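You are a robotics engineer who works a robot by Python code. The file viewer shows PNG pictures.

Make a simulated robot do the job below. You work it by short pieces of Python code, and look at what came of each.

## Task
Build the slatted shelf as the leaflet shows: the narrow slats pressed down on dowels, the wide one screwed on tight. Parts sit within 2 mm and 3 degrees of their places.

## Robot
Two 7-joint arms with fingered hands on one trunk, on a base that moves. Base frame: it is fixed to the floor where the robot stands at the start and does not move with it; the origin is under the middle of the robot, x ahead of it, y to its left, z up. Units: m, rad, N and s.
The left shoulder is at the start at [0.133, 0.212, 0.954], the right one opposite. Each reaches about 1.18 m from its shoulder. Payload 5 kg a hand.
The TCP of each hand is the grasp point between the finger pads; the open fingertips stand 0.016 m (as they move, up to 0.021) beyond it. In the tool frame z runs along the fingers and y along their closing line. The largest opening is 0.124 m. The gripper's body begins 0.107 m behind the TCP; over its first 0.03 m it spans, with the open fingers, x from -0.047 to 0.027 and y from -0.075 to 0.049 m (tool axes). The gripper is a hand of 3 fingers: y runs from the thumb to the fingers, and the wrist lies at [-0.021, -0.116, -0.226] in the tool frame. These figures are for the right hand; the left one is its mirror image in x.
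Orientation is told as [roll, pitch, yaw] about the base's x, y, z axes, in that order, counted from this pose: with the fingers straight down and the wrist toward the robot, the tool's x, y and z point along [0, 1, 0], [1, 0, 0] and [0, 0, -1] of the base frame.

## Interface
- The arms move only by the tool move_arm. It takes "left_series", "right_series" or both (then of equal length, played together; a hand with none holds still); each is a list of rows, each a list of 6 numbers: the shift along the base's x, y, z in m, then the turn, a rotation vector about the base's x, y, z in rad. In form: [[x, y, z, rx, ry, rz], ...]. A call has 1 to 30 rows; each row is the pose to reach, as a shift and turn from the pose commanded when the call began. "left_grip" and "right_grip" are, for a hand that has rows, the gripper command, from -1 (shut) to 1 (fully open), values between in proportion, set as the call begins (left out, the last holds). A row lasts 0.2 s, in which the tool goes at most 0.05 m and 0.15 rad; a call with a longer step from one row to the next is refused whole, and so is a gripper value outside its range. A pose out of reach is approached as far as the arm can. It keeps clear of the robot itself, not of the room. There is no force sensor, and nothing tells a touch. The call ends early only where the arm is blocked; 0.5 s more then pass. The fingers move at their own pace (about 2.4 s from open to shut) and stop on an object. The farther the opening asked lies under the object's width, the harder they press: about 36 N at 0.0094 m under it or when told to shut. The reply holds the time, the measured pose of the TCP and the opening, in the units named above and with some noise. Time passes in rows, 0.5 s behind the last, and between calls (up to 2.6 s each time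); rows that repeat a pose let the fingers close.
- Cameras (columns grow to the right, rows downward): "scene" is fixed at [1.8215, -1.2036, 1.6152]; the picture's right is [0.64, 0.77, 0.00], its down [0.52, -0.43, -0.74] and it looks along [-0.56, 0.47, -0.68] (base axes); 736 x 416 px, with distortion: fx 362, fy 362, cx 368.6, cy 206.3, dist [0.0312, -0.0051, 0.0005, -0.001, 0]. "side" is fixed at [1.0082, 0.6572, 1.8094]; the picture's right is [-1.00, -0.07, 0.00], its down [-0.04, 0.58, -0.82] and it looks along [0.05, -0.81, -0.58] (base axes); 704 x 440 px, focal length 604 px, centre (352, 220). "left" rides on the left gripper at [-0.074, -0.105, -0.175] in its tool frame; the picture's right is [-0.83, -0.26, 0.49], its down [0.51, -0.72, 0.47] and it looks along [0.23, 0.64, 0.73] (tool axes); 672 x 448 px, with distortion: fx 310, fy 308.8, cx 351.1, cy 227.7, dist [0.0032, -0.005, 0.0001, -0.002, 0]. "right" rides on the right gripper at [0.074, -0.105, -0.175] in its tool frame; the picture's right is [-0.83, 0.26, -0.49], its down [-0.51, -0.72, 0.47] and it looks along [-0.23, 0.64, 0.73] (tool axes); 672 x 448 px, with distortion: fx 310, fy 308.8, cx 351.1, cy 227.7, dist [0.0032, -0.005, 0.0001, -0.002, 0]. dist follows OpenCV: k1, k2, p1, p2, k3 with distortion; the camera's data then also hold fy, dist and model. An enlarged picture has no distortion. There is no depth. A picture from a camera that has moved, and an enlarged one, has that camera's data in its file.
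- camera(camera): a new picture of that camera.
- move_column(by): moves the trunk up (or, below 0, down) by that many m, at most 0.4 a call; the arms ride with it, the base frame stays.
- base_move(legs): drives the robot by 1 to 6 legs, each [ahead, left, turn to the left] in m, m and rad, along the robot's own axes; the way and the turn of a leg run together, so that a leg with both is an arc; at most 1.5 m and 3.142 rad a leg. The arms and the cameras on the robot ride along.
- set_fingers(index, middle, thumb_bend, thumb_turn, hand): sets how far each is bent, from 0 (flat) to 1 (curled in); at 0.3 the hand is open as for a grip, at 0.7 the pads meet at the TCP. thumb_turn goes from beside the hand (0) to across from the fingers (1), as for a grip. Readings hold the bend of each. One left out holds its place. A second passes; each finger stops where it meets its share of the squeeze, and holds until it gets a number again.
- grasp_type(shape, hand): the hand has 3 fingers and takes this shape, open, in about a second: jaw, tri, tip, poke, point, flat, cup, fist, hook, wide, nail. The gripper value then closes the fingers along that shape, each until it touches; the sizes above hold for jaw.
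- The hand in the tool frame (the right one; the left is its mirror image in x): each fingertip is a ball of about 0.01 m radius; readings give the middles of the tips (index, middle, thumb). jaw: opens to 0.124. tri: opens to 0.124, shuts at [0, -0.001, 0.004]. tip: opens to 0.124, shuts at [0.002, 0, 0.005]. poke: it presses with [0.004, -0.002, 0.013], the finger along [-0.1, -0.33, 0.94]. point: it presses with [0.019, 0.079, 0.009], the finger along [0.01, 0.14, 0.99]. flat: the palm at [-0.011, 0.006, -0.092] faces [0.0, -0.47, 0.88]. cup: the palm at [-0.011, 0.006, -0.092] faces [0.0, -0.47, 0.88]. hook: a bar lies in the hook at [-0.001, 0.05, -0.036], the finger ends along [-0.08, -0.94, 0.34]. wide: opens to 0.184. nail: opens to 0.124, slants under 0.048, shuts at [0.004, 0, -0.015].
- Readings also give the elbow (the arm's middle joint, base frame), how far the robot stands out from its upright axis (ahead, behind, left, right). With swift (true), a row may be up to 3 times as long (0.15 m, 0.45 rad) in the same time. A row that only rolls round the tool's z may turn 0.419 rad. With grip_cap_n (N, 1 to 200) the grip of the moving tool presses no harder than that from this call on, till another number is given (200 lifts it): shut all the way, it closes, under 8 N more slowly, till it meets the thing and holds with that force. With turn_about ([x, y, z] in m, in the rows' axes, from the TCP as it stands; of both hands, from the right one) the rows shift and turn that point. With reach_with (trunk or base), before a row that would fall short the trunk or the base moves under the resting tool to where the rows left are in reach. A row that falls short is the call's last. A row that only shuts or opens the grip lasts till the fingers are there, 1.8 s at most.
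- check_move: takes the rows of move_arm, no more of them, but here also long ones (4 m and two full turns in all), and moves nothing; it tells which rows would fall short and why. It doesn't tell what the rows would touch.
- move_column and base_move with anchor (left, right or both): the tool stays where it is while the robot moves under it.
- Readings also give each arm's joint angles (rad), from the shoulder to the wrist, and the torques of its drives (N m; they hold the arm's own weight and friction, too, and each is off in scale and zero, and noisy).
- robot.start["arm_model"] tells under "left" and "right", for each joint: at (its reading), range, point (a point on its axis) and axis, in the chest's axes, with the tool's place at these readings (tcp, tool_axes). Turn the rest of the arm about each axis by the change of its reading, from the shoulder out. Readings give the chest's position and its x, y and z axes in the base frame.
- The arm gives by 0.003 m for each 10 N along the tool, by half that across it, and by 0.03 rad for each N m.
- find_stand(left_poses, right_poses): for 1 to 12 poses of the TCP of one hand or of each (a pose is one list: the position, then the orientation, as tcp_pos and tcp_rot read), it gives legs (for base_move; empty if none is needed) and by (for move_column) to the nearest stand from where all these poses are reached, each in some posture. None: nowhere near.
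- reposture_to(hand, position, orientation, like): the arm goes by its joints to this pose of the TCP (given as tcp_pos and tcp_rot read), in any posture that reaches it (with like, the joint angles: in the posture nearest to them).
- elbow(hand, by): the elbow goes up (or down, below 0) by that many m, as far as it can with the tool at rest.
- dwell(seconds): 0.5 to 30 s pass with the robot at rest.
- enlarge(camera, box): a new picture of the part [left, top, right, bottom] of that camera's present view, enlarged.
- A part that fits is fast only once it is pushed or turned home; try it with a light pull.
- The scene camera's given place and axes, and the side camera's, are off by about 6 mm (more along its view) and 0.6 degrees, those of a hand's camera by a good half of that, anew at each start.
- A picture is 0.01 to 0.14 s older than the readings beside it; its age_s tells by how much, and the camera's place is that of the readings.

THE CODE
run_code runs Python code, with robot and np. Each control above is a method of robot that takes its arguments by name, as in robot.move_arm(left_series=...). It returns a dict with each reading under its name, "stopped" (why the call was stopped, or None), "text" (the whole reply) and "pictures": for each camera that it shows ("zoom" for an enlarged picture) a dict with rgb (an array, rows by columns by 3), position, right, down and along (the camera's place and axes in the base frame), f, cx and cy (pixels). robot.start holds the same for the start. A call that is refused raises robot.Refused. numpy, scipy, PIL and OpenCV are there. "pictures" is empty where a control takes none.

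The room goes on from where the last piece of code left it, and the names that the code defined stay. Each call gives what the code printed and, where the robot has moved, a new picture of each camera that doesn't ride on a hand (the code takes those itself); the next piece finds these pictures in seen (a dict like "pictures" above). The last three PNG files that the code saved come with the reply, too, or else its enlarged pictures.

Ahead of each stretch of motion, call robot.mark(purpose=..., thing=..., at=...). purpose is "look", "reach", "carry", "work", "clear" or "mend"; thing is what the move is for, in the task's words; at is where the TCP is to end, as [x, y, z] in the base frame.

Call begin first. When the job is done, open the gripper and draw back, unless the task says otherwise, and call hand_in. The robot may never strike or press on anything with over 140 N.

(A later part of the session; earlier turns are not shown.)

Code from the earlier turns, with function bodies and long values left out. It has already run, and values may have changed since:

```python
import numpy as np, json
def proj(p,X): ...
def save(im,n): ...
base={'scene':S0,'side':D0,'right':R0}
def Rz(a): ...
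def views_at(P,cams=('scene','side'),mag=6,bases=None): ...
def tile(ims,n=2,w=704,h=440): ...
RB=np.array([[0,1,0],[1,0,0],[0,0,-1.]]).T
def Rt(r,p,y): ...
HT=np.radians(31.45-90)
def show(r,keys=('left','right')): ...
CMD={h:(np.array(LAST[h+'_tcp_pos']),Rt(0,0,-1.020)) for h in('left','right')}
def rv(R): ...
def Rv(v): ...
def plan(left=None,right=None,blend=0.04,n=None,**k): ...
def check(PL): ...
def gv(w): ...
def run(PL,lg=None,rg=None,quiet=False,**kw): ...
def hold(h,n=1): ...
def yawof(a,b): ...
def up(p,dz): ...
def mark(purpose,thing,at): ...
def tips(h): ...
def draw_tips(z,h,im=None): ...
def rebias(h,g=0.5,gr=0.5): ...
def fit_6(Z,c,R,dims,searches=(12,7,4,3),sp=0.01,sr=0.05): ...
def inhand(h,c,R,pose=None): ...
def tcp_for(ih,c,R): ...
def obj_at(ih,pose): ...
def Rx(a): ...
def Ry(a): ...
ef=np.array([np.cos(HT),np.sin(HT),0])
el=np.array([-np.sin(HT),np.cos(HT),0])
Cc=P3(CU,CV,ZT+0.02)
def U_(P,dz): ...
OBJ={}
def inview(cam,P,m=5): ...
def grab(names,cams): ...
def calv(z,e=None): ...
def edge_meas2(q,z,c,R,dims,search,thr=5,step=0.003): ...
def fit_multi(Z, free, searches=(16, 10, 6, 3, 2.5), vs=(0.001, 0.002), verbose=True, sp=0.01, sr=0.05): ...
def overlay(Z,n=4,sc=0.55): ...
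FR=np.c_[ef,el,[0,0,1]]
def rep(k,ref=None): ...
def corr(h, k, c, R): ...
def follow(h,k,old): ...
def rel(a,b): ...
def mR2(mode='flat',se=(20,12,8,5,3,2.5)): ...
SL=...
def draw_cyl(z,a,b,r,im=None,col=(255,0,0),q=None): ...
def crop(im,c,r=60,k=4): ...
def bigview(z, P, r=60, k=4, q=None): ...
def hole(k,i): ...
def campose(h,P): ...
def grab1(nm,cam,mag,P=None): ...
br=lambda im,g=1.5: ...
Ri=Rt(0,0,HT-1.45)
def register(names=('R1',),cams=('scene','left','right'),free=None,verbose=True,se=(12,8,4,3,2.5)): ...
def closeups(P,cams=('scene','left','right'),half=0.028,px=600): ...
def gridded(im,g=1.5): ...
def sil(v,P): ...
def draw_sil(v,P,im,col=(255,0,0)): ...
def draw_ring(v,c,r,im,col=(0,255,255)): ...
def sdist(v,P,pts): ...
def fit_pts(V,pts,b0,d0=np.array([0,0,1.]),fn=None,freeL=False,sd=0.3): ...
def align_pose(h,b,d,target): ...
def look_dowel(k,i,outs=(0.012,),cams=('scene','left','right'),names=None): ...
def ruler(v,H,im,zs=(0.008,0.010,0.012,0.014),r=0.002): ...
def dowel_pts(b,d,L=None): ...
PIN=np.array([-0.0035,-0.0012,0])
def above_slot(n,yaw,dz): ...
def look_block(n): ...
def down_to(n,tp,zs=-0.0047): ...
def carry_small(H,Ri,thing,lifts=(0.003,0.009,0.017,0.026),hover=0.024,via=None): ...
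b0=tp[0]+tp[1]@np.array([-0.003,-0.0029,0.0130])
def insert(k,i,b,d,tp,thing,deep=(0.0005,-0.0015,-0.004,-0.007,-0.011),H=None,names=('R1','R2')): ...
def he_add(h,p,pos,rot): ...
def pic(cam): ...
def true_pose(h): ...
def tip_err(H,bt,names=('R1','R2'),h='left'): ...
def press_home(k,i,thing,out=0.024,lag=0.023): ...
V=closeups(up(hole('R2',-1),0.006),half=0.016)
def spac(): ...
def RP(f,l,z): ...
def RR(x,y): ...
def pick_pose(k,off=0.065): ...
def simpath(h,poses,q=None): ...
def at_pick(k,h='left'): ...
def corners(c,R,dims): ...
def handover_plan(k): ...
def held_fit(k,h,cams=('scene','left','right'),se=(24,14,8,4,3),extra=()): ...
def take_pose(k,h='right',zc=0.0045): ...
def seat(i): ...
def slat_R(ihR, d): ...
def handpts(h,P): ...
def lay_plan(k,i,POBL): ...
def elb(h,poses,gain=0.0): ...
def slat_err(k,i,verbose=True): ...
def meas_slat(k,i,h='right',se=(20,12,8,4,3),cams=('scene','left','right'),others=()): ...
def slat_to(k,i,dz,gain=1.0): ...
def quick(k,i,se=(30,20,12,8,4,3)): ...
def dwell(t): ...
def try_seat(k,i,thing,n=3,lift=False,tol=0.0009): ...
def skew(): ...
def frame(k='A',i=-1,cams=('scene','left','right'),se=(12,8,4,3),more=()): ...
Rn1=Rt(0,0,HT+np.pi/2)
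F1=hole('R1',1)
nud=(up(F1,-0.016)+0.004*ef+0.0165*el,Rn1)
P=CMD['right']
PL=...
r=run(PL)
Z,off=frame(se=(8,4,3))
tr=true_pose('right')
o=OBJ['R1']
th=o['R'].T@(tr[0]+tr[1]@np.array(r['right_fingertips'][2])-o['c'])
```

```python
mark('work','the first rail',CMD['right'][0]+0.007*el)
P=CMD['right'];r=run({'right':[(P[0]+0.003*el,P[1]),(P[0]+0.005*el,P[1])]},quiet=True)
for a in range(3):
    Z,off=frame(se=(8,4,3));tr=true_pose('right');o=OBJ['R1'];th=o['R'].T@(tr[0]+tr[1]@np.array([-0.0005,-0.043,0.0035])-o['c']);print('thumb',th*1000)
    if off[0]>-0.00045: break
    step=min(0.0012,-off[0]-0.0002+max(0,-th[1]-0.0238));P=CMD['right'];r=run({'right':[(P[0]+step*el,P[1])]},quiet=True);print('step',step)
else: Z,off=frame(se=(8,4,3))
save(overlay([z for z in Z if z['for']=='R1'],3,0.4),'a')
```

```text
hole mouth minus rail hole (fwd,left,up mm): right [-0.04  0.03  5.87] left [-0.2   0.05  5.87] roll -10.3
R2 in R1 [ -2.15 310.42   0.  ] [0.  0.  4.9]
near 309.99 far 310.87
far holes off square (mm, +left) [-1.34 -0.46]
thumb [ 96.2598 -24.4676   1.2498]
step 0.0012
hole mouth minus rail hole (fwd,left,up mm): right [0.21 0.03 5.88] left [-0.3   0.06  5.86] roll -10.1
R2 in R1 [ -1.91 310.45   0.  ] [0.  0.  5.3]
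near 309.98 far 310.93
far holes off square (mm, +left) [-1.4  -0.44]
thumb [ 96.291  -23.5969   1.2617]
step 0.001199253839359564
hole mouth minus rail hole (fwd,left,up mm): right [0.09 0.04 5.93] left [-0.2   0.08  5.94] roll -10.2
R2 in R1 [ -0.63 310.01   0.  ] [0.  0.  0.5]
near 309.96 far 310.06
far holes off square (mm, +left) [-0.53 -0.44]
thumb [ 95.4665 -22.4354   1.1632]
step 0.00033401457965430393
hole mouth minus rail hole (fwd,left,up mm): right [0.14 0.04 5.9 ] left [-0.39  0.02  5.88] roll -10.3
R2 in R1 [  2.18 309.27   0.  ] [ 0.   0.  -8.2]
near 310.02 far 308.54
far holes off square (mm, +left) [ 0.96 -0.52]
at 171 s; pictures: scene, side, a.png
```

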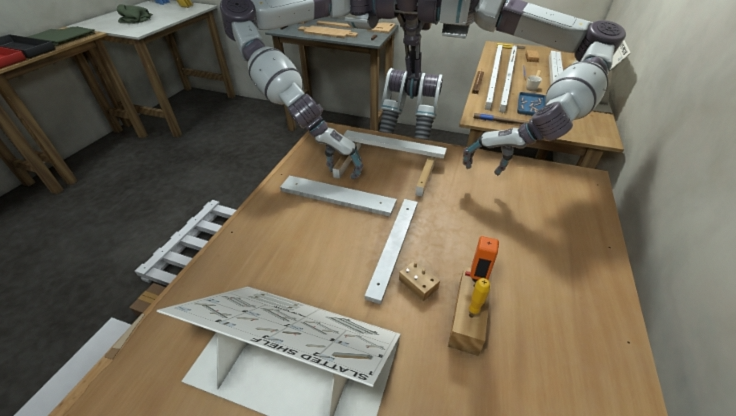

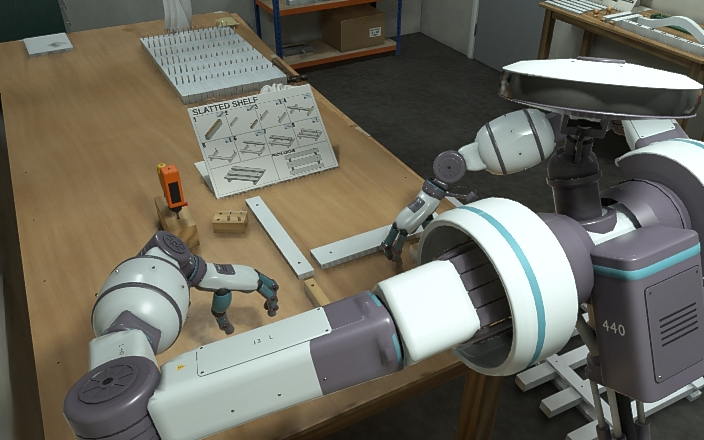

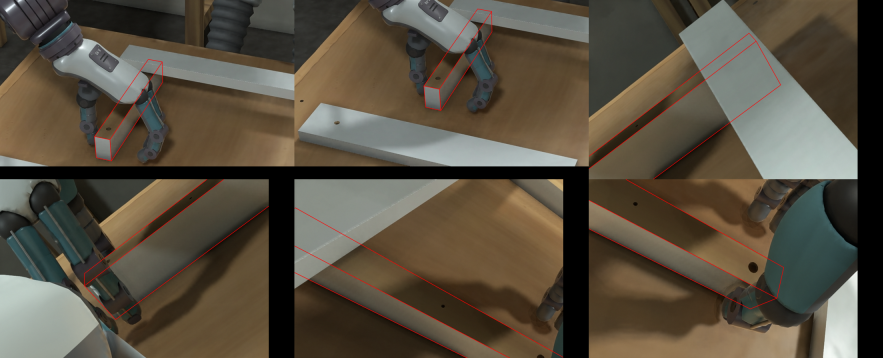

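```python
mark('mend','the first rail',CMD['right'][0]-0.041*el)
tr=true_pose('right');o=OBJ['R1'];fy=min((o['R'].T@(tr[0]+tr[1]@np.array(t)-o['c']))[1] for t in([0.009,0.0423,0.0053],[-0.016,0.0422,0.0059]));print(fy)
P=CMD['right'];r=run(plan(right=[(P[0]-(fy-0.0245)*el,P[1])],v0=0.012,v1=0.002,acc=0.005),quiet=True)
for a in range(3):
    Z,off=frame(se=(8,4,3));tr=true_pose('right');o=OBJ['R1'];fy=min((o['R'].T@(tr[0]+tr[1]@np.array(t)-o['c']))[1] for t in([0.009,0.0423,0.0053],[-0.016,0.0422,0.0059]));print('finger',fy*1000)
    if off[0]<0.00025: break
    step=min(0.0012,off[0]+0.0001+max(0,fy-0.0228));P=CMD['right'];r=run({'right':[(P[0]-step*el,P[1])]},quiet=True);print('step',step)
else: Z,off=frame(se=(8,4,3))
save(overlay([z for z in Z if z['for']=='R1'],3,0.4),'a')
```

```text
0.062334598231205136
hole mouth minus rail hole (fwd,left,up mm): right [0.19 0.14 5.91] left [-0.15  0.14  5.95] roll -9.9
R2 in R1 [  2.41 309.15   0.  ] [ 0.   0.  -9.3]
near 309.99 far 308.32
far holes off square (mm, +left) [ 1.21 -0.47]
finger 23.946066091870424
step 0.0012
hole mouth minus rail hole (fwd,left,up mm): right [0.23 0.14 5.91] left [-0.21  0.16  5.93] roll -9.8
R2 in R1 [  2.47 309.15   0.  ] [ 0.   0.  -9.2]
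near 309.99 far 308.34
far holes off square (mm, +left) [ 1.18 -0.47]
finger 22.036321282871917
step 0.0012
hole mouth minus rail hole (fwd,left,up mm): right [0.11 0.14 5.87] left [-0.19  0.16  5.89] roll -9.9
R2 in R1 [  2.35 309.14   0.  ] [ 0.   0.  -9.3]
near 309.98 far 308.32
far holes off square (mm, +left) [ 1.19 -0.48]
finger 21.29543710647476
step 0.0012
hole mouth minus rail hole (fwd,left,up mm): right [0.14 0.18 5.89] left [-0.11  0.22  5.93] roll -10.3
R2 in R1 [  0.75 309.57   0.  ] [ 0.   0.  -4.3]
near 309.96 far 309.19
far holes off square (mm, +left) [ 0.29 -0.49]
at 174 s; pictures: scene, side, a.png
```

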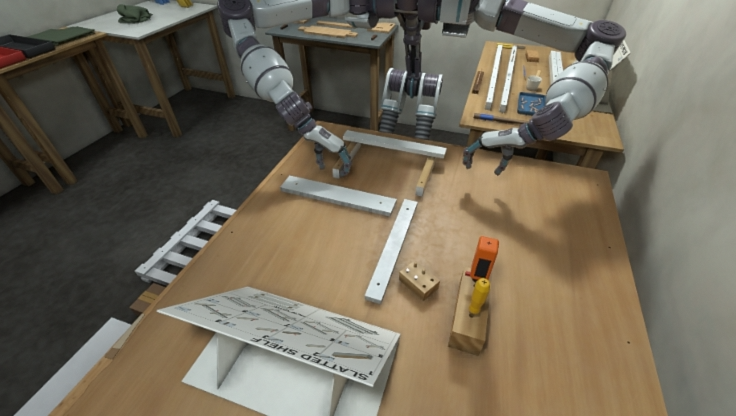

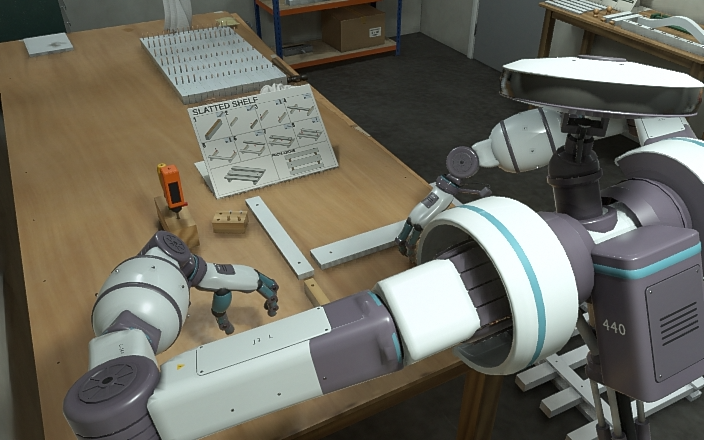

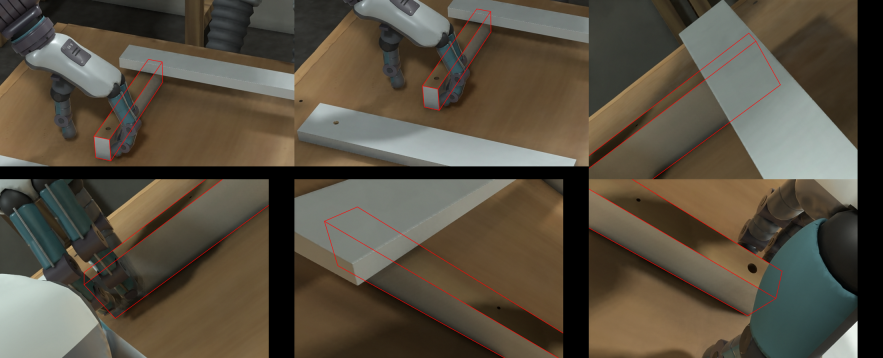

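```python
Rn2=Rt(0,0,HT-np.pi/2)
def press_pose(h,i,z): 
    R=Rn1 if h=='right' else Rn2;H=hole('R1' if h=='right' else 'R2',i);return up(H,z)-R@np.array([-0.002 if h=='right' else 0.002,0,0]),R
P=CMD['right'];Q=CMD['left']
hr,hl=press_pose('right',-1,0.055),press_pose('left',-1,0.055)
mark('reach','the first narrow slat',hr[0])
PL=plan(right=[(P[0]+0.012*el+[0,0,0.006],P[1]),(P[0]+0.014*el+[0,0,0.07],P[1])],left=[(0.6*Q[0]+0.4*hl[0]+[0,0,0.025],Q[1])],blend=0.01,v1=0.02)
r=run(PL,lg=gv(0.008),quiet=True)
PL=plan(right=[U_(hr,0.015),hr],left=[U_(hl,0.015),hl],blend=0.015,n=6,v0=0.02);check(PL)
r=run(PL,rg=gv(0.008));print(r['left_fingertips'],r['right_fingertips'])
Z,off=frame(se=(8,4,3))
for h,k in(('right','R1'),('left','R2')): tp=true_pose(h);print(h,(FR.T@(tp[0]-hole(k,-1))*1000).round(1))
save(tile([br(z['rgb']) for z in views_at(hole('R1',-1),('scene',))+views_at(hole('R2',-1),('scene',))]),'a')
```

```text
7 rows: every row is in reach
left fingertips at the last pose, as now bent (base frame): [[1.065, -0.29, 0.886], [1.078, -0.311, 0.886], [1.098, -0.28, 0.887]]
right fingertips at the last pose, as now bent (base frame): [[0.849, -0.421, 0.886], [0.862, -0.442, 0.886], [0.78, -0.473, 0.887]]
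t 177.3 rows 7 chest [0.6899, -0.0625, 1.2635]
  left [ 1.0846 -0.2893  0.8914] err mm [1.  0.4 0.8] mrad [-2.6 -1.6  0.7] w 0.0078 q [1.131, 1.309, -0.953, 2.3, 1.684, -1.021, -0.777] elb [1.3274, 0.1759, 1.1506]
  right [ 0.8165 -0.4497  0.8928] err mm [-2.   0.7  2.2] mrad [ 1.4 -0.3  0.1] w 0.0086 q [2.21, 1.012, -2.168, 2.353, 1.564, -0.572, -0.37] elb [0.332, -0.6326, 1.2903]
[[-0.0082, 0.0138, 0.0049], [0.0166, 0.0139, 0.0047], [0.0008, -0.0151, 0.0044]] [[0.0087, 0.0127, 0.0054], [-0.0154, 0.014, 0.0039], [0.0004, -0.0151, 0.0032]]
hole mouth minus rail hole (fwd,left,up mm): right [0.1  0.04 5.9 ] left [0.02 0.1  5.79] roll -5.7
R2 in R1 [ -0.13 309.64   0.  ] [ 0.   0.  -3.2]
near 309.93 far 309.35
far holes off square (mm, +left) [-0.12 -0.7 ]
right [-3.2 -3.1 56.6]
left [-1.4  1.5 55.7]
at 177 s; pictures: scene, side, a.png
```

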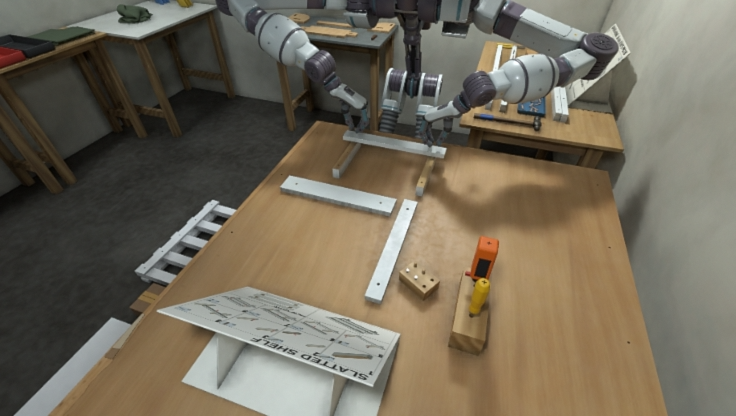

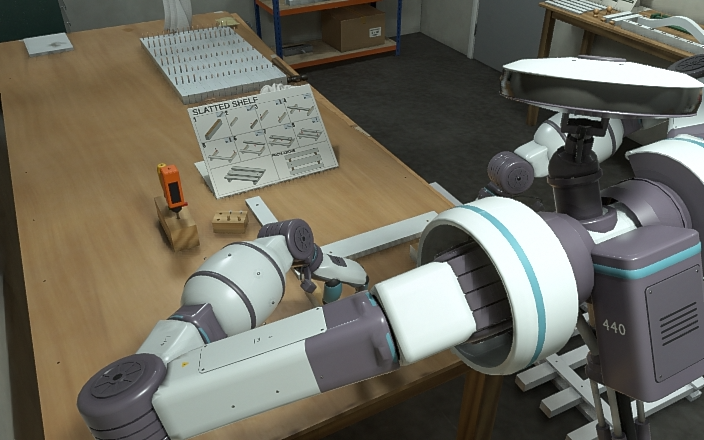

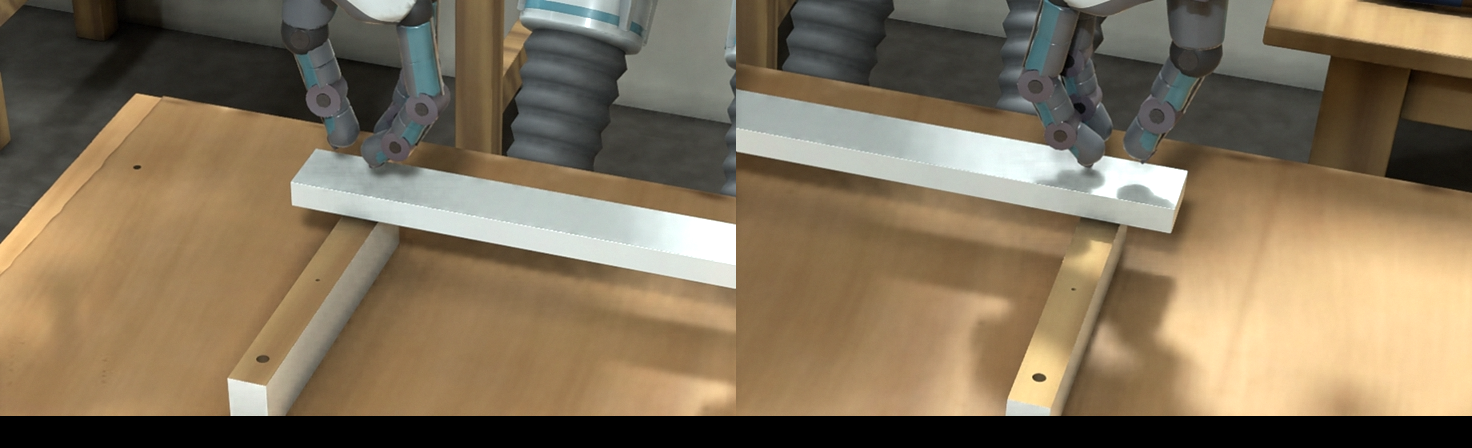

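```python
def press_both(i,thing,zs):
    PL={}
    for h,k in(('right','R1'),('left','R2')):
        tp=true_pose(h);T=press_pose(h,i,0);b_=tp[0]-CMD[h][0]
        PL[h]=[(up(T[0]-np.r_[0.7*b_[:2],0.001],z),T[1]) for z in zs]
    mark('work',thing,up(press_pose('right',i,0)[0],0.033));return run(PL)
r=press_both(-1,'the first narrow slat',(0.047,0.041,0.037,0.033,0.029,0.025,0.021));print(r['left_fingertips'],r['right_fingertips'])
OBJ['A']['c'][2]-=0.004
Z,off=frame(se=(20,12,8,4,3))
save(tile([br(z['rgb']) for z in views_at(hole('R1',-1),('scene',))+views_at(hole('R2',-1),('scene',))]),'a')
```

```text
t 179.2 rows 7 chest [0.6874, -0.0622, 1.2638]
  right [ 0.82   -0.448   0.8679] err mm [-0.8  1.9 12.3] mrad [-4.8  4.1  0.1] w 0.0082 q [2.157, 0.984, -2.169, 2.327, 1.499, -0.552, -0.339] elb [0.3483, -0.6384, 1.277]
  left [ 1.0821 -0.2897  0.869 ] err mm [-0.3  0.1 13.4] mrad [-3.9 -7.1  4.7] w 0.0076 q [1.098, 1.288, -0.97, 2.283, 1.637, -1.0, -0.782] elb [1.3239, 0.1709, 1.1396]
[[-0.0092, 0.0109, 0.0054], [0.0166, 0.0139, 0.0047], [0.0012, -0.0165, 0.0044]] [[0.0086, 0.0142, 0.0052], [-0.0154, 0.014, 0.0039], [-0.0014, -0.0136, 0.0034]]
hole mouth minus rail hole (fwd,left,up mm): right [ 0.08  0.06 -0.21] left [ 0.05  0.14 -0.3 ] roll -6.0
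R2 in R1 [  0.06 309.58   0.  ] [ 0.   0.  -3.8]
near 309.92 far 309.23
far holes off square (mm, +left) [ 0.02 -0.67]
at 179 s; pictures: scene, side, a.png
```

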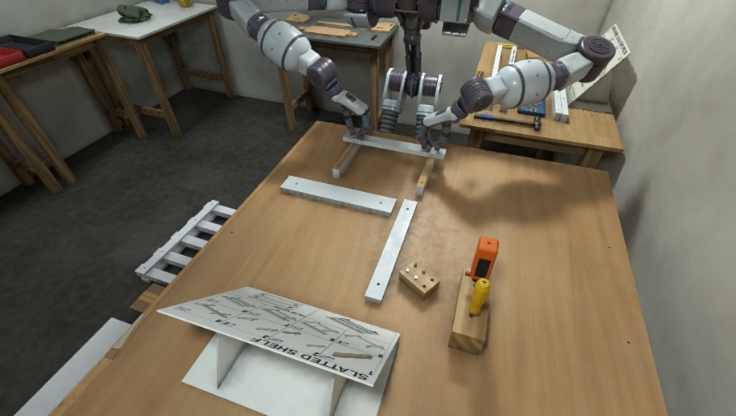

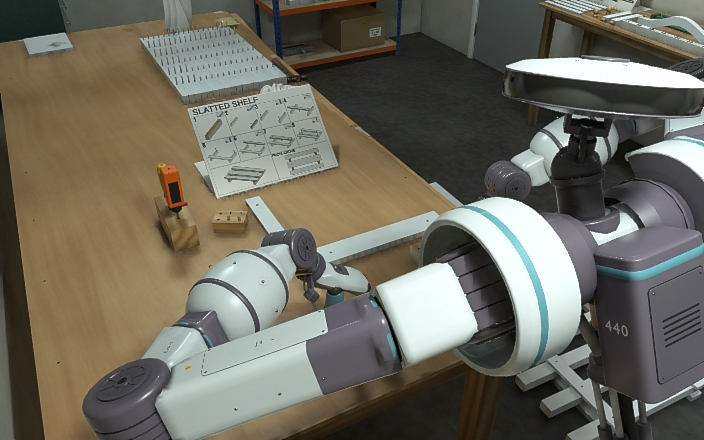

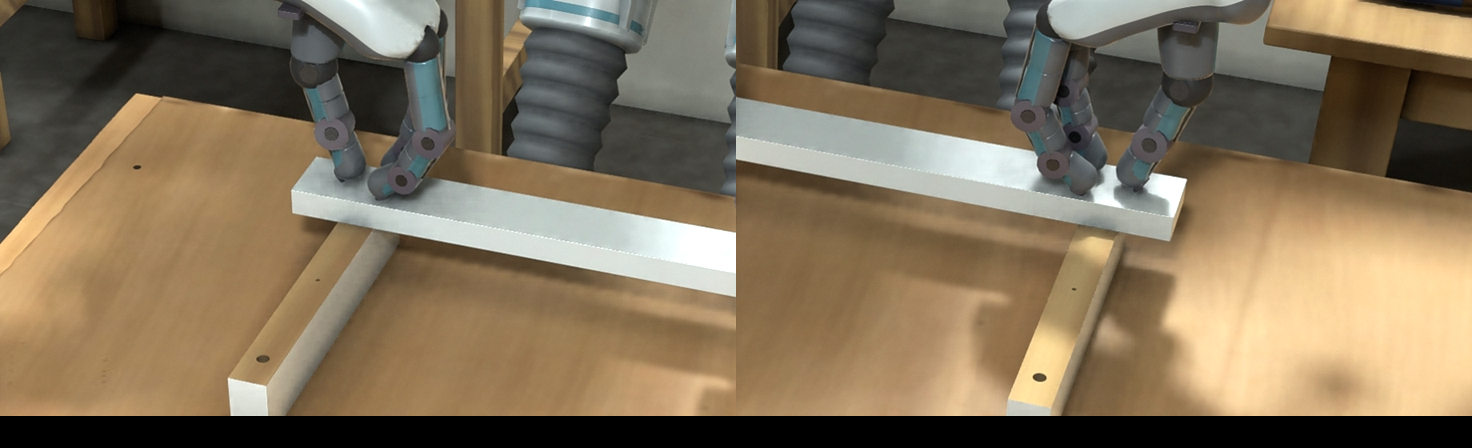

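```python
POB=(Cc-0.33*el+0.20*ef+[0,0,0.06],Rz(HT+np.pi/2)@Ry(-0.2)@RB)
q=campose('right',POB);print([proj(q,hole(k,i))[0].round() for k in('R1','R2') for i in(-1,0,1)])
hv=above_slot('D2',np.radians(-44),0.10)
P=dict(CMD);first={h:[U_(P[h],s_) for s_ in(0.008,0.018)] for h in P}
for h in P: CMD[h]=first[h][-1]
PL=plan(left=[U_(P['left'],0.07),U_(hv,0.02),hv],right=[U_(P['right'],0.06),U_(POB,0.03),POB],blend=0.04,v0=0.015)
CMD.update(P);PL={h:first[h]+PL[h] for h in PL};check(PL);print(elb('right',PL['right'])[::4].T)
mark('reach','the third dowel',up(SL['D2'],-0.004))
r=run(PL)
r=robot.grasp_type(shape='nail',hand='left');show(r,('left',))
r=run(plan(left=[above_slot('D2',np.radians(-44),0.022)],n=11,v1=0.003),lg=gv(0.02),grip_cap_n=8)
tp,Z=look_block('D2')
Z2,off=frame(cams=('scene','right'),se=(8,4,3))
save(tile([base['left']['rgb'],overlay(Z[:1],1,1),base['right']['rgb']]),'a')
```

```text
[array([109.,  37.]), array([195.,  92.]), array([271., 140.]), array([243.,  15.]), array([288.,  47.]), array([329.,  77.])]
19 rows: every row is in reach
left fingertips at the last pose, as now bent (base frame): [[1.454, -0.728, 0.927], [1.472, -0.712, 0.927], [1.44, -0.702, 0.928]]
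right fingertips at the last pose, as now bent (base frame): [[0.83, -0.777, 0.874], [0.843, -0.797, 0.875], [0.812, -0.8, 0.869]]
[[-0.27 -0.28 -0.29 -0.29 -0.26]
 [-0.07 -0.05 -0.03 -0.05 -0.08]
 [ 1.27  1.29  1.27  1.25  1.23]
 [ 0.2   0.2   0.45  0.55  0.39]]
t 184.1 rows 19 chest [0.6906, -0.0651, 1.2635]
  left [ 1.4513 -0.7121  0.9333] err mm [-0.1  1.8  1.8] mrad [-5.7 -0.1  1.9] w 0.0088 q [1.618, 0.555, -0.969, 1.089, 0.693, -1.206, 0.688] elb [1.2776, -0.1879, 1.1057]
  right [ 0.8211 -0.7915  0.8744] err mm [-2.2  0.4 -1.2] mrad [-2.7  0.7 -0.3] w 0.0067 q [1.916, 0.96, -1.803, 1.414, 2.464, -1.009, -1.518] elb [0.3619, -0.6403, 1.2166]
t 185.0 stopped None
  left [1.4511, -0.7124, 0.9334] [-0.004, -0.004, -0.766] w 0.1104 q [1.618, 0.555, -0.969, 1.089, 0.691, -1.206, 0.688] elb [1.2776, -0.1879, 1.1057]
t 188.2 rows 11 chest [0.6896, -0.0645, 1.2648]
  left [ 1.4511 -0.7144  0.8538] err mm [-0.3 -0.5  0.3] mrad [-5.7 -0.1  1.9] w 0.0217 q [1.548, 0.522, -0.991, 1.011, 0.658, -1.089, 0.7] elb [1.2636, -0.1912, 1.0788]
 view left [-0.1  0.4  0.1 -1.3 -0.5 -2.3]
  [('le', 'blk', 87, 96), ('sc', 'blk', 77, 156)]
tcp vs cmd [ 0.5 -0.5  0.5] D2 in tool [-3.4 -2.  22.5] tips [[-0.0049, 0.0181, -0.015], [0.0134, -0.0039, -0.0571], [-0.0035, -0.0235, -0.0165]]
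hole mouth minus rail hole (fwd,left,up mm): right [-2.28  2.85 -1.88] left [-1.17  3.49 -1.13] roll -3.3
R2 in R1 [  0.54 309.22   0.  ] [ 0.   0.  -1.5]
near 309.35 far 309.09
far holes off square (mm, +left) [0.96 0.7 ]
at 188 s; pictures: scene, side, a.png
```

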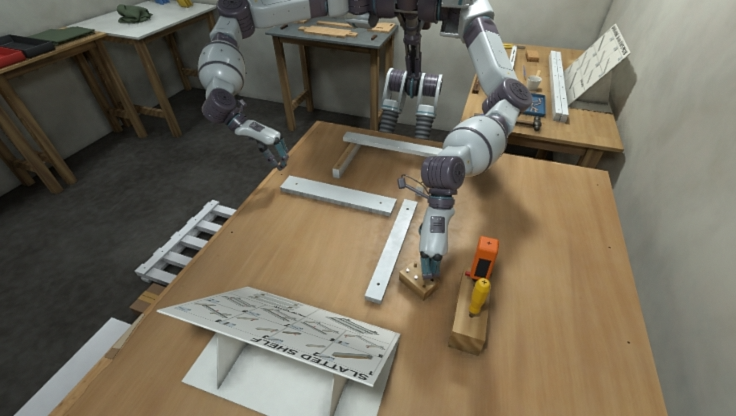

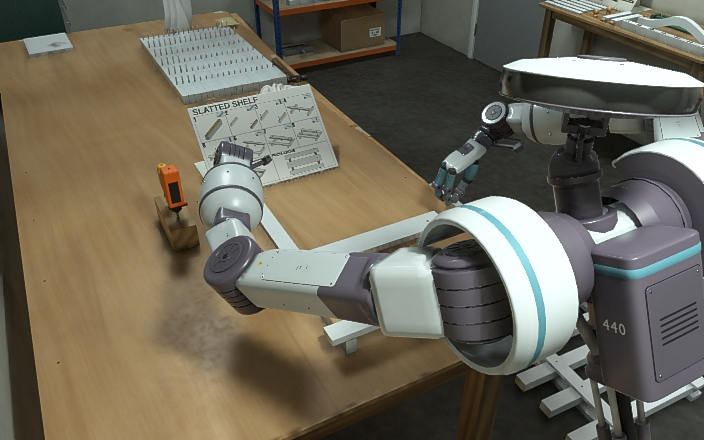

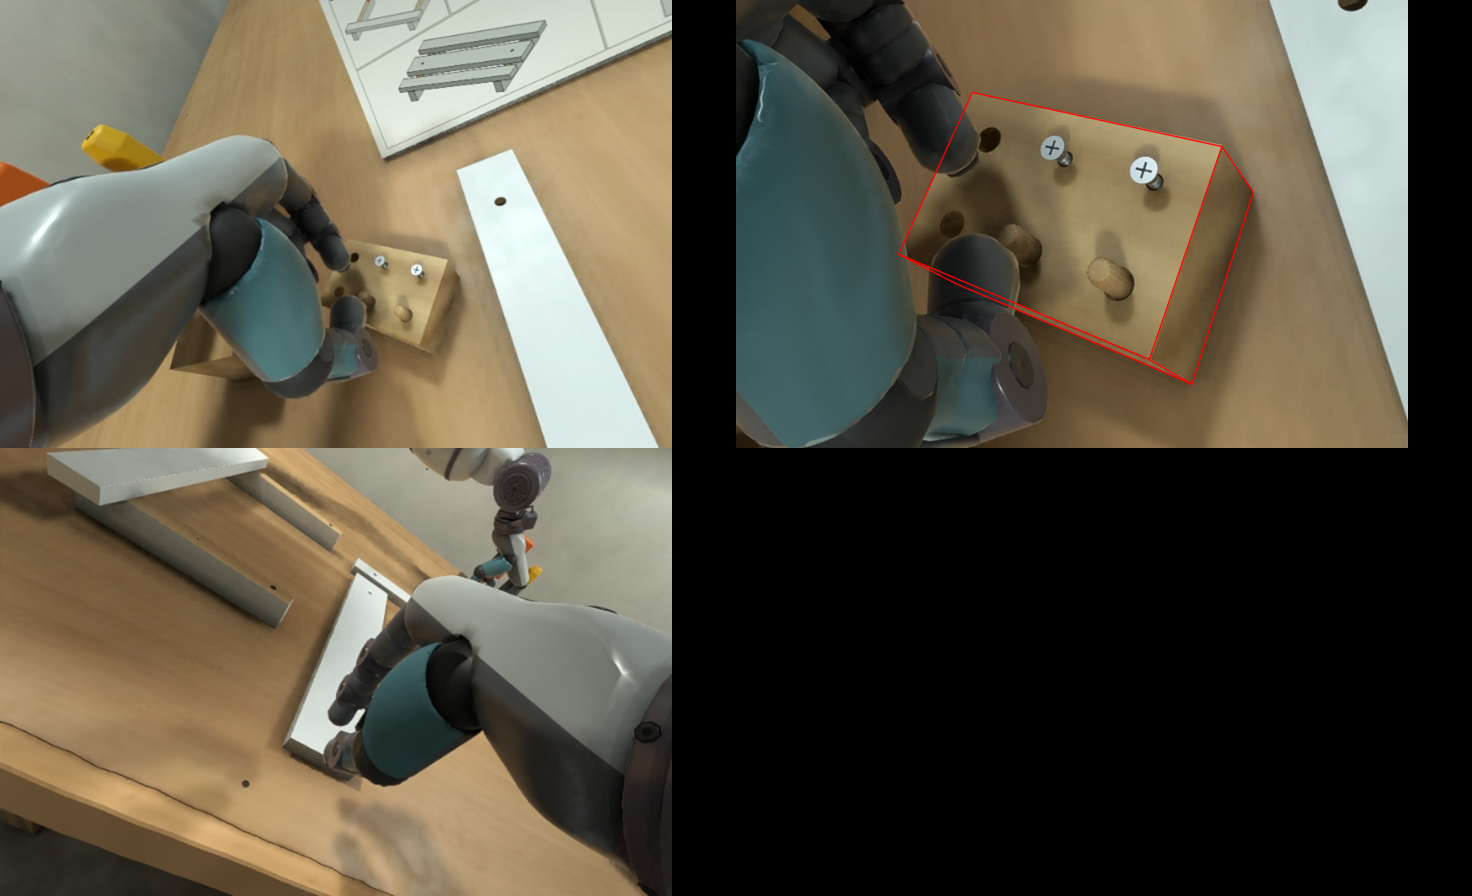

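```python
def take_small(n,zs=-0.0045,cap=8):
    tp,Z=look_block(n);r=down_to(n,tp,zs);tp,Z=look_block(n)
    e=tp[1].T@(SL[n]-tp[0])-np.array([PIN[0],PIN[1],zs])
    if abs(e[0])>0.0015 or abs(e[1])>0.0022 or abs(e[2])>0.001:
        run({'left':[(CMD['left'][0]+tp[1]@e*np.array([0.8,0.8,1]),CMD['left'][1])]},quiet=True);tp,Z=look_block(n)
    r=run(hold('left'),lg=-1,grip_cap_n=cap);tp,Z=look_block(n)
    Zs=views_at(tips('left')[[0,2]].mean(0),('left',),mag=4)
    save(tile([br(draw_tips(Zs[0],'left')),br(Zs[0]['rgb'])]),'a')
take_small('D2')
```

```text
view left [-0.2  0.4  0.1 -1.2 -0.6 -2.3]
  [('le', 'blk', 87, 97), ('sc', 'blk', 77, 155)]
tcp vs cmd [ 0.5 -0.5  0.5] D2 in tool [-3.4 -2.  22.6] tips [[-0.0049, 0.0181, -0.015], [0.0134, -0.0039, -0.0571], [-0.0035, -0.0235, -0.0165]]
t 189.5 rows 3 chest [0.6896, -0.0645, 1.2648]
  left [ 1.4512 -0.7136  0.8272] err mm [ 0.4 -0.1  0.8] mrad [-5.7 -0.1  1.9] w 0.021 q [1.524, 0.508, -0.99, 0.981, 0.642, -1.051, 0.702] elb [1.2603, -0.1924, 1.0668]
 view left [-0.  -0.4  0.6 -1.4 -0.7 -1.7]
  [('le', 'blk', 68, 83), ('sc', 'blk', 75, 153)]
tcp vs cmd [ 0.2 -0.6  0.5] D2 in tool [-3.2 -1.1 -4.6] tips [[-0.0049, 0.0206, -0.0156], [0.0134, -0.0047, -0.056], [-0.0026, -0.0213, -0.0169]]
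t 190.8 rows 1 chest [0.6896, -0.0646, 1.2648]
  left [ 1.4512 -0.7136  0.8272] err mm [ 0.4 -0.1  0.8] mrad [-5.7 -0.1  1.9] w 0.0041 q [1.524, 0.508, -0.99, 0.981, 0.642, -1.052, 0.702] elb [1.2603, -0.1924, 1.0668]
 view left [-0.1 -0.4  0.5 -1.3 -0.7 -1.4]
  [('le', 'blk', 63, 73), ('sc', 'blk', 81, 151)]
tcp vs cmd [ 0.  -0.5  0.5] D2 in tool [-3.1 -0.9 -4.5] tips [[-0.0056, 0.0103, -0.0153], [0.0136, -0.0037, -0.0576], [-0.0032, -0.0139, -0.0173]]
at 191 s; pictures: scene, side, a.png
```

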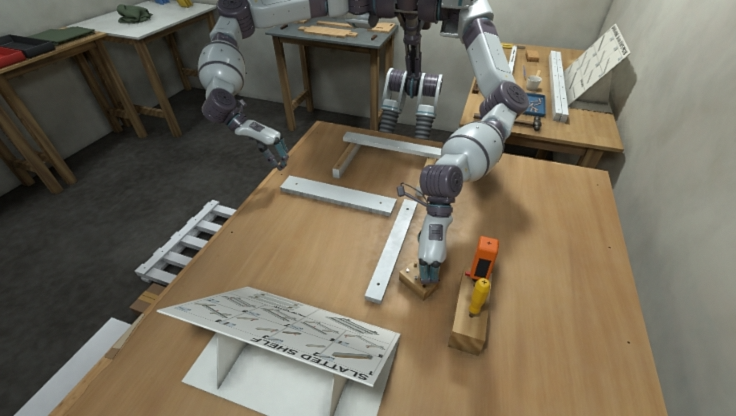

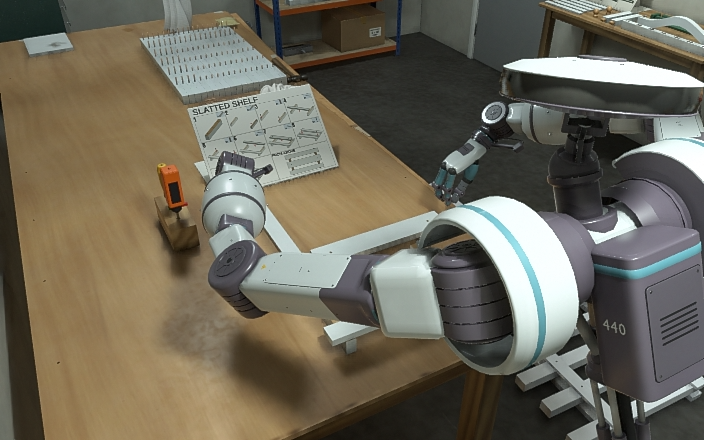

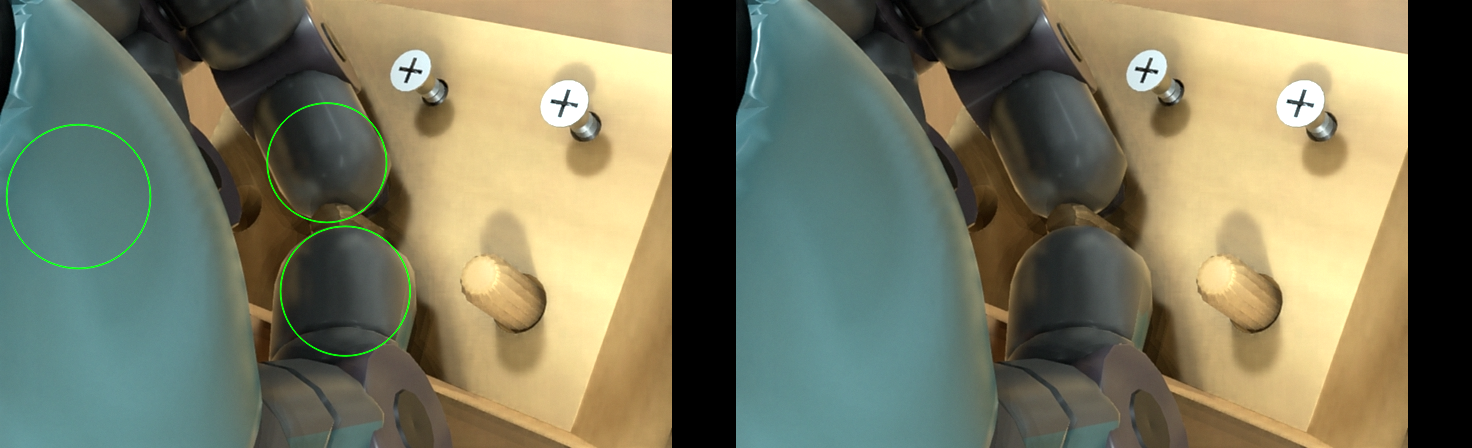

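```python
def carry_small(H,Ri,thing,lifts=(0.003,0.009,0.017,0.026),hover=0.02,side=-0.09,top=0.085):
    P=CMD['left'];first=[U_(P,d) for d in lifts]
    hv=(up(H,hover)-Ri@np.array([-0.004,-0.0015,0]),Ri)
    CMD['left']=first[-1]
    PL=plan(left=[(up(P[0],top)+[-0.01,0,0],P[1]),(up(P[0],top+0.015)+[side,0.04,0],P[1]),U_(hv,0.06),hv],blend=0.04,v0=0.012,v1=0.003,acc=0.009)
    CMD['left']=P;PL['left']=first+PL['left'];c=check(PL);eb=elb('left',PL['left']);print('elbow z',eb[:,2].min(),'margin',eb[:,3].min())
    if 'every row' not in c['text'] or eb[:,2].min()<0.95: return None
    mark('carry',thing,H);return run(PL)
r=carry_small(hole('R1',1),Ri,'the third dowel');print(r['left_fingertips'])
def hover_view(k,i,tip=(-0.004,-0.001,0.0115)):
    global V,tp,b0,HH
    Z,off=frame(se=(14,8,4,3));HH=hole(k,i)
    tp=true_pose('left');b0=tp[0]+tp[1]@np.array(tip)
    V=closeups(up(HH,0.016))
    save(np.hstack([draw_sil(v,dowel_pts(b0,np.array([0,0,1.])),draw_ring(v,HH,0.004,gridded(v['rgb']))) for v in V]),'a')
hover_view('R1',1)
```

```text
25 rows: every row is in reach
left fingertips at the last pose, as now bent (base frame): [[0.903, -0.611, 0.871], [0.925, -0.617, 0.914], [0.923, -0.598, 0.873]]
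elbow z 1.02 margin 0.66
t 196.3 rows 25 chest [0.6897, -0.0637, 1.2633]
  left [ 0.9146 -0.6105  0.8547] err mm [ 0.2 -0.7 -0.9] mrad [0.8 0.6 1.9] w 0.0028 q [1.431, 0.501, -1.194, 1.806, 1.276, -1.122, -0.316] elb [1.2429, -0.1782, 1.0232]
[[-0.0071, 0.0089, -0.0142], [0.0124, -0.0029, -0.0709], [-0.0032, -0.0139, -0.0173]]
hole mouth minus rail hole (fwd,left,up mm): right [-0.13 -0.03 -0.03] left [-0.71  0.17 -0.17] roll -5.2
R2 in R1 [  0.6  309.44   0.  ] [ 0.  0. -4.]
near 309.80 far 309.08
far holes off square (mm, +left) [ 0.01 -0.71]
at 196 s; pictures: scene, side, a.png
```

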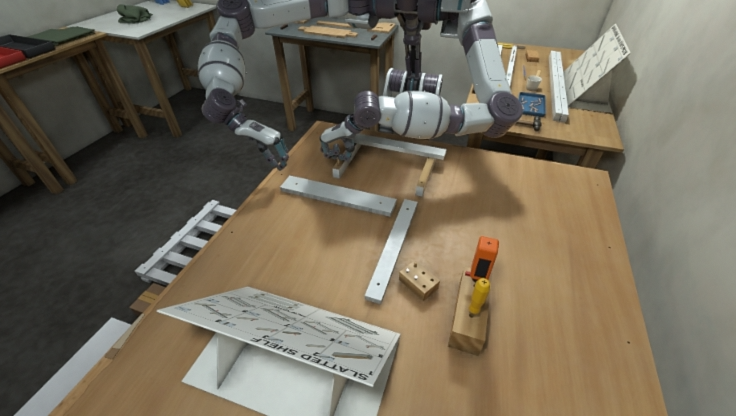

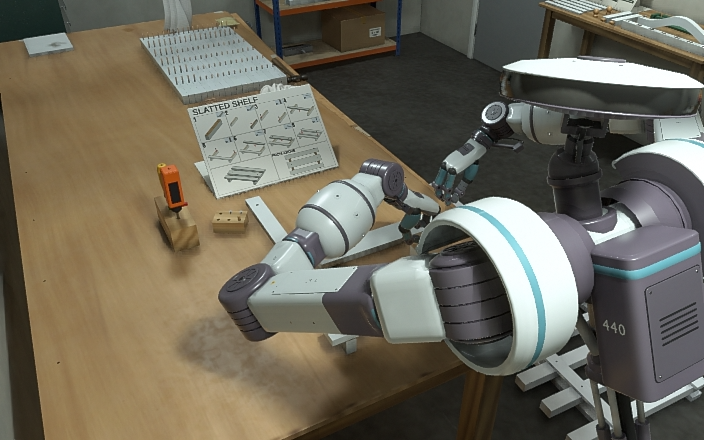

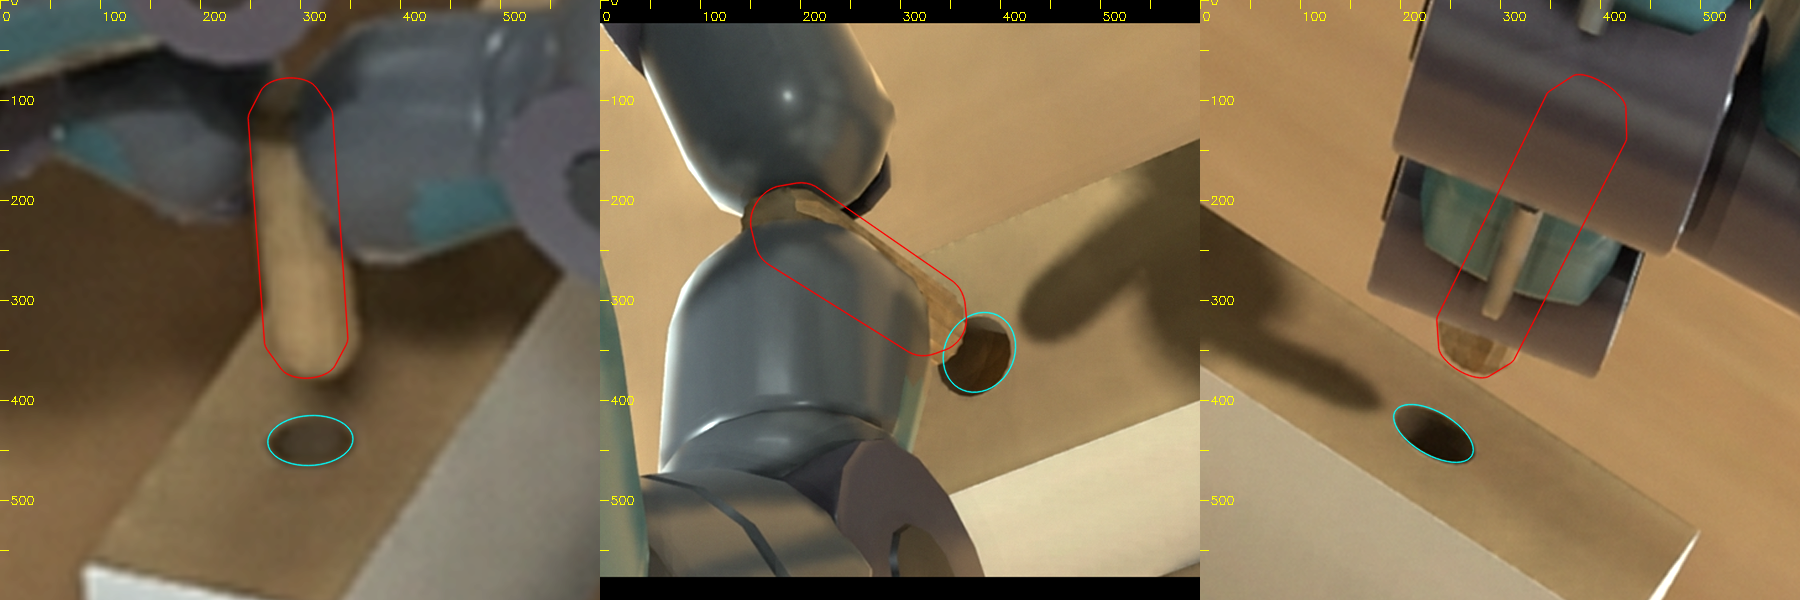

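```python
pts={'scene':[(252,200),(260,270),(268,340),(345,250),(353,300),(357,335),(315,381),(283,368),(345,365)],
'left':[(x+4,y-4) for x,y in[(142,215),(155,195),(180,187),(210,192),(250,217),(310,262),(350,290),(366,315),(362,340),(340,363)]],
'right':[(240,322),(240,345),(255,367),(280,375),(300,368),(315,350)]}
b,d=fit_pts(V,pts,b0);print('tip-hole',FR.T@(b-HH)*1000,'dir',FR.T@d)
def start_dowel(k,i,b,d,thing):
    H=hole(k,i);tp=true_pose('left');bt=tp[1].T@(b-tp[0]);P=align_pose('left',b,d,H);mark('work',thing,up(P[0],-0.011))
    run(plan(left=[U_(P,0.0025)],v0=0.004,v1=0.002,acc=0.003),quiet=True)
    for a in range(2):
        e=tip_err(H,bt,names=('A','R1','R2'))
        if np.hypot(*e[:2])<0.001 and e[2]>0.0005:
            P=(CMD['left'][0]-np.r_[0.6*e[:2],e[2]],CMD['left'][1])
            run({'left':[U_(P,s_) for s_ in(0.001,-0.001,-0.004,-0.007,-0.011)]});return True
        if a==0: run({'left':[(CMD['left'][0]-np.r_[0.9*e[:2],e[2]-0.002],CMD['left'][1])]},quiet=True)
    return False
if np.hypot(*(b-HH)[:2])<0.004 and d[2]>0.99: print(start_dowel('R1',1,b,d,'the third dowel'))
V=look_dowel('R1',1,(0.024,),names=('A','R1','R2'));spac()
```

```text
rms px 1.52 sd [0.09 0.1  0.09 5.27 7.07] []
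tip-hole [-0.6461  0.9597  8.5787] dir [ 0.0271 -0.0493  0.9984]
tip-hole [ 0.89 -0.15  2.63]
t 198.9 rows 5 chest [0.6896, -0.0633, 1.2634]
  left [ 0.9139 -0.6096  0.8401] err mm [-0.2  0.2  4. ] mrad [-0.2  3.4  0.3] w 0.0029 q [1.388, 0.518, -1.185, 1.813, 1.257, -1.054, -0.353] elb [1.2444, -0.1649, 1.0075]
True
R2 in R1 [  0.19 309.49   0.  ] [ 0.   0.  -5.7]
tcp vs cmd [ 0.8 -0.4  4.9] tcp over hole [ 4.8 -0.8  5.4]
near 310.01 far 308.98
at 199 s; pictures: scene, side, a.png
```

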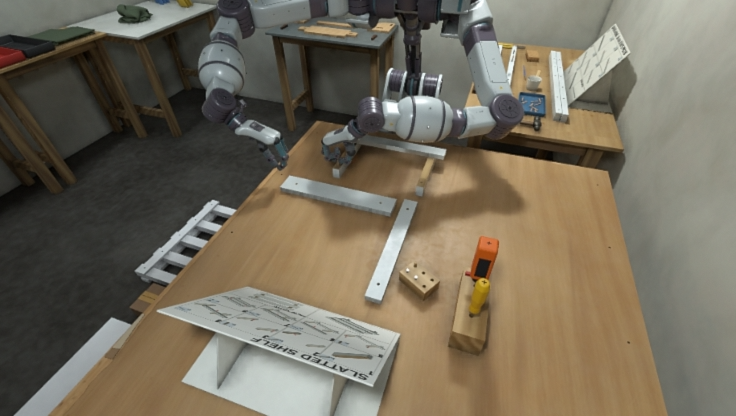

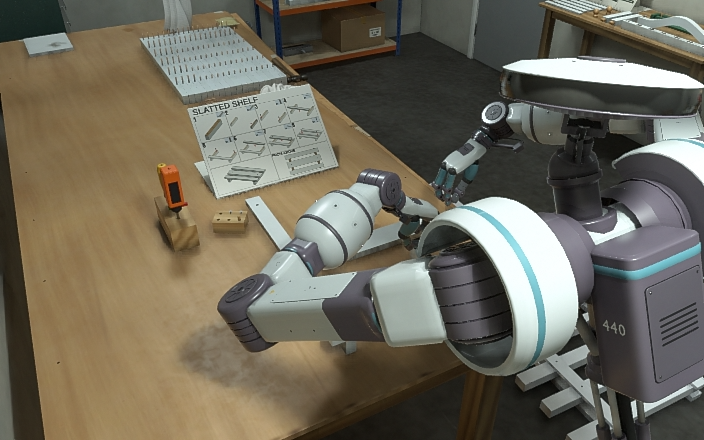

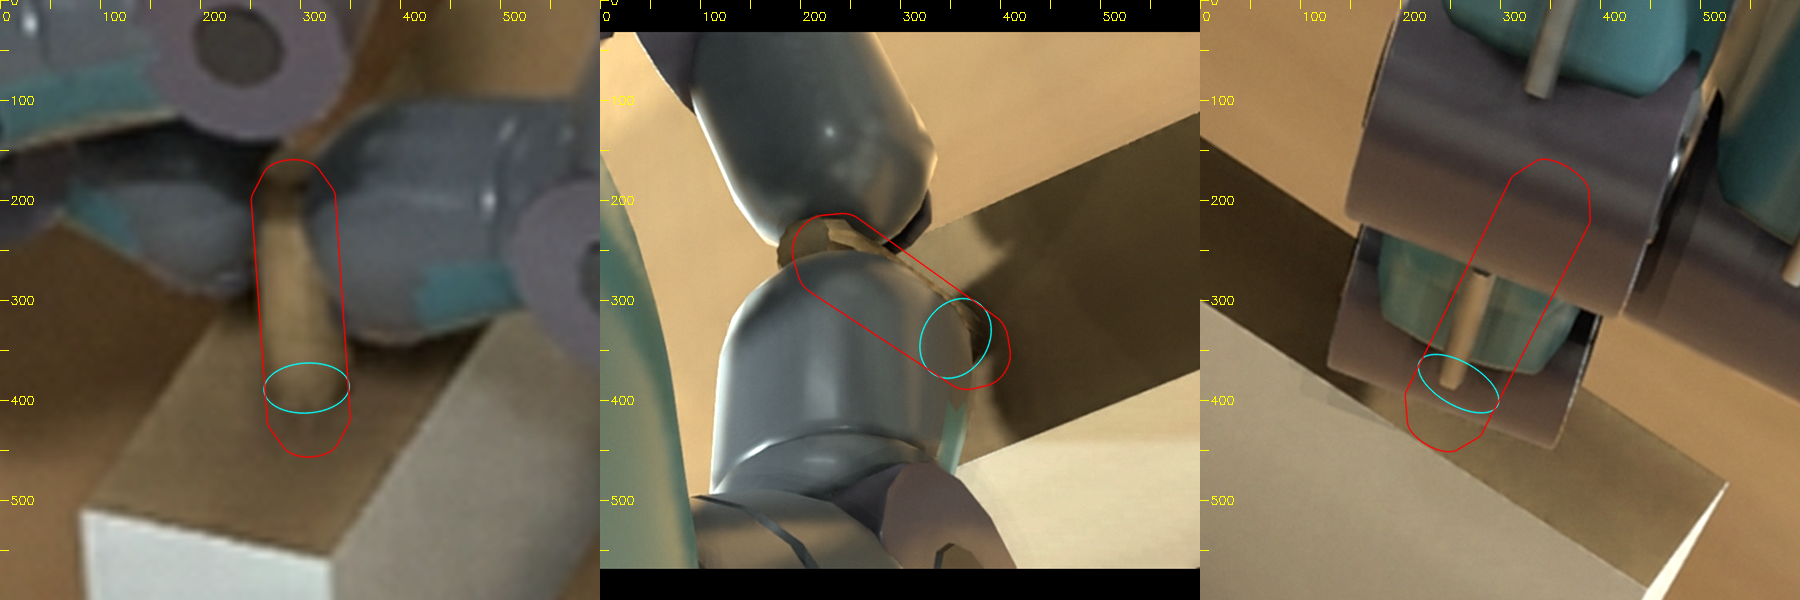

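```python
r=press_home('R1',1,'the third dowel',lag=0.021)
V=look_dowel('R1',1,(0.010,),names=('A','R1','R2'))
hv=above_slot('D1',np.radians(-13),0.022)
def leave_to(hv,thing,at,lg,via_z=0.07):
    P=CMD['left'];first=[U_(P,s_) for s_ in(0.01,0.02,0.032)];CMD['left']=first[-1]
    PL=plan(left=[U_(P,0.10),U_(hv,via_z),hv],blend=0.04,v0=0.015,v1=0.003,acc=0.01);CMD['left']=P;PL['left']=first+PL['left']
    c=check(PL);eb=elb('left',PL['left']);print('elbow z',eb[:,2],'margin',eb[:,3].min());return PL
PL=leave_to(hv,'the fourth dowel',None,None)
```

```text
t 200.3 rows 5 chest [0.6897, -0.0638, 1.2633]
  left [ 0.911  -0.6086  0.8588] err mm [-2.2  1.  -0.6] mrad [ 1.5 -0.4  0.4] w 0.0156 q [1.407, 0.517, -1.173, 1.833, 1.264, -1.08, -0.328] elb [1.2463, -0.1657, 1.0164]
t 203.3 rows 10 chest [0.6888, -0.0589, 1.2641]
  left [ 0.9108 -0.6086  0.8372] err mm [-2.4  1.  22.8] mrad [-4.5  2.5  0.5] w 0.0 q [1.389, 0.517, -1.194, 1.805, 1.255, -1.042, -0.356] elb [1.2413, -0.165, 1.0081]
R2 in R1 [  0.17 309.45   0.  ] [ 0.   0.  -5.5]
tcp vs cmd [ 0.2 -0.1 23.5] tcp over hole [ 3.9 -1.9  2.3]
25 rows: every row is in reach
left fingertips at the last pose, as now bent (base frame): [[1.423, -0.721, 0.871], [1.42, -0.699, 0.925], [1.41, -0.714, 0.873]]
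elbow z [1.01 1.01 1.01 1.02 1.04 1.05 1.05 1.05 1.05 1.05 1.05 1.05 1.05 1.06 1.06 1.06 1.06 1.07 1.07 1.08 1.09 1.09 1.08 1.07 1.07] margin 0.5
at 203 s; pictures: scene, side, a.png
```

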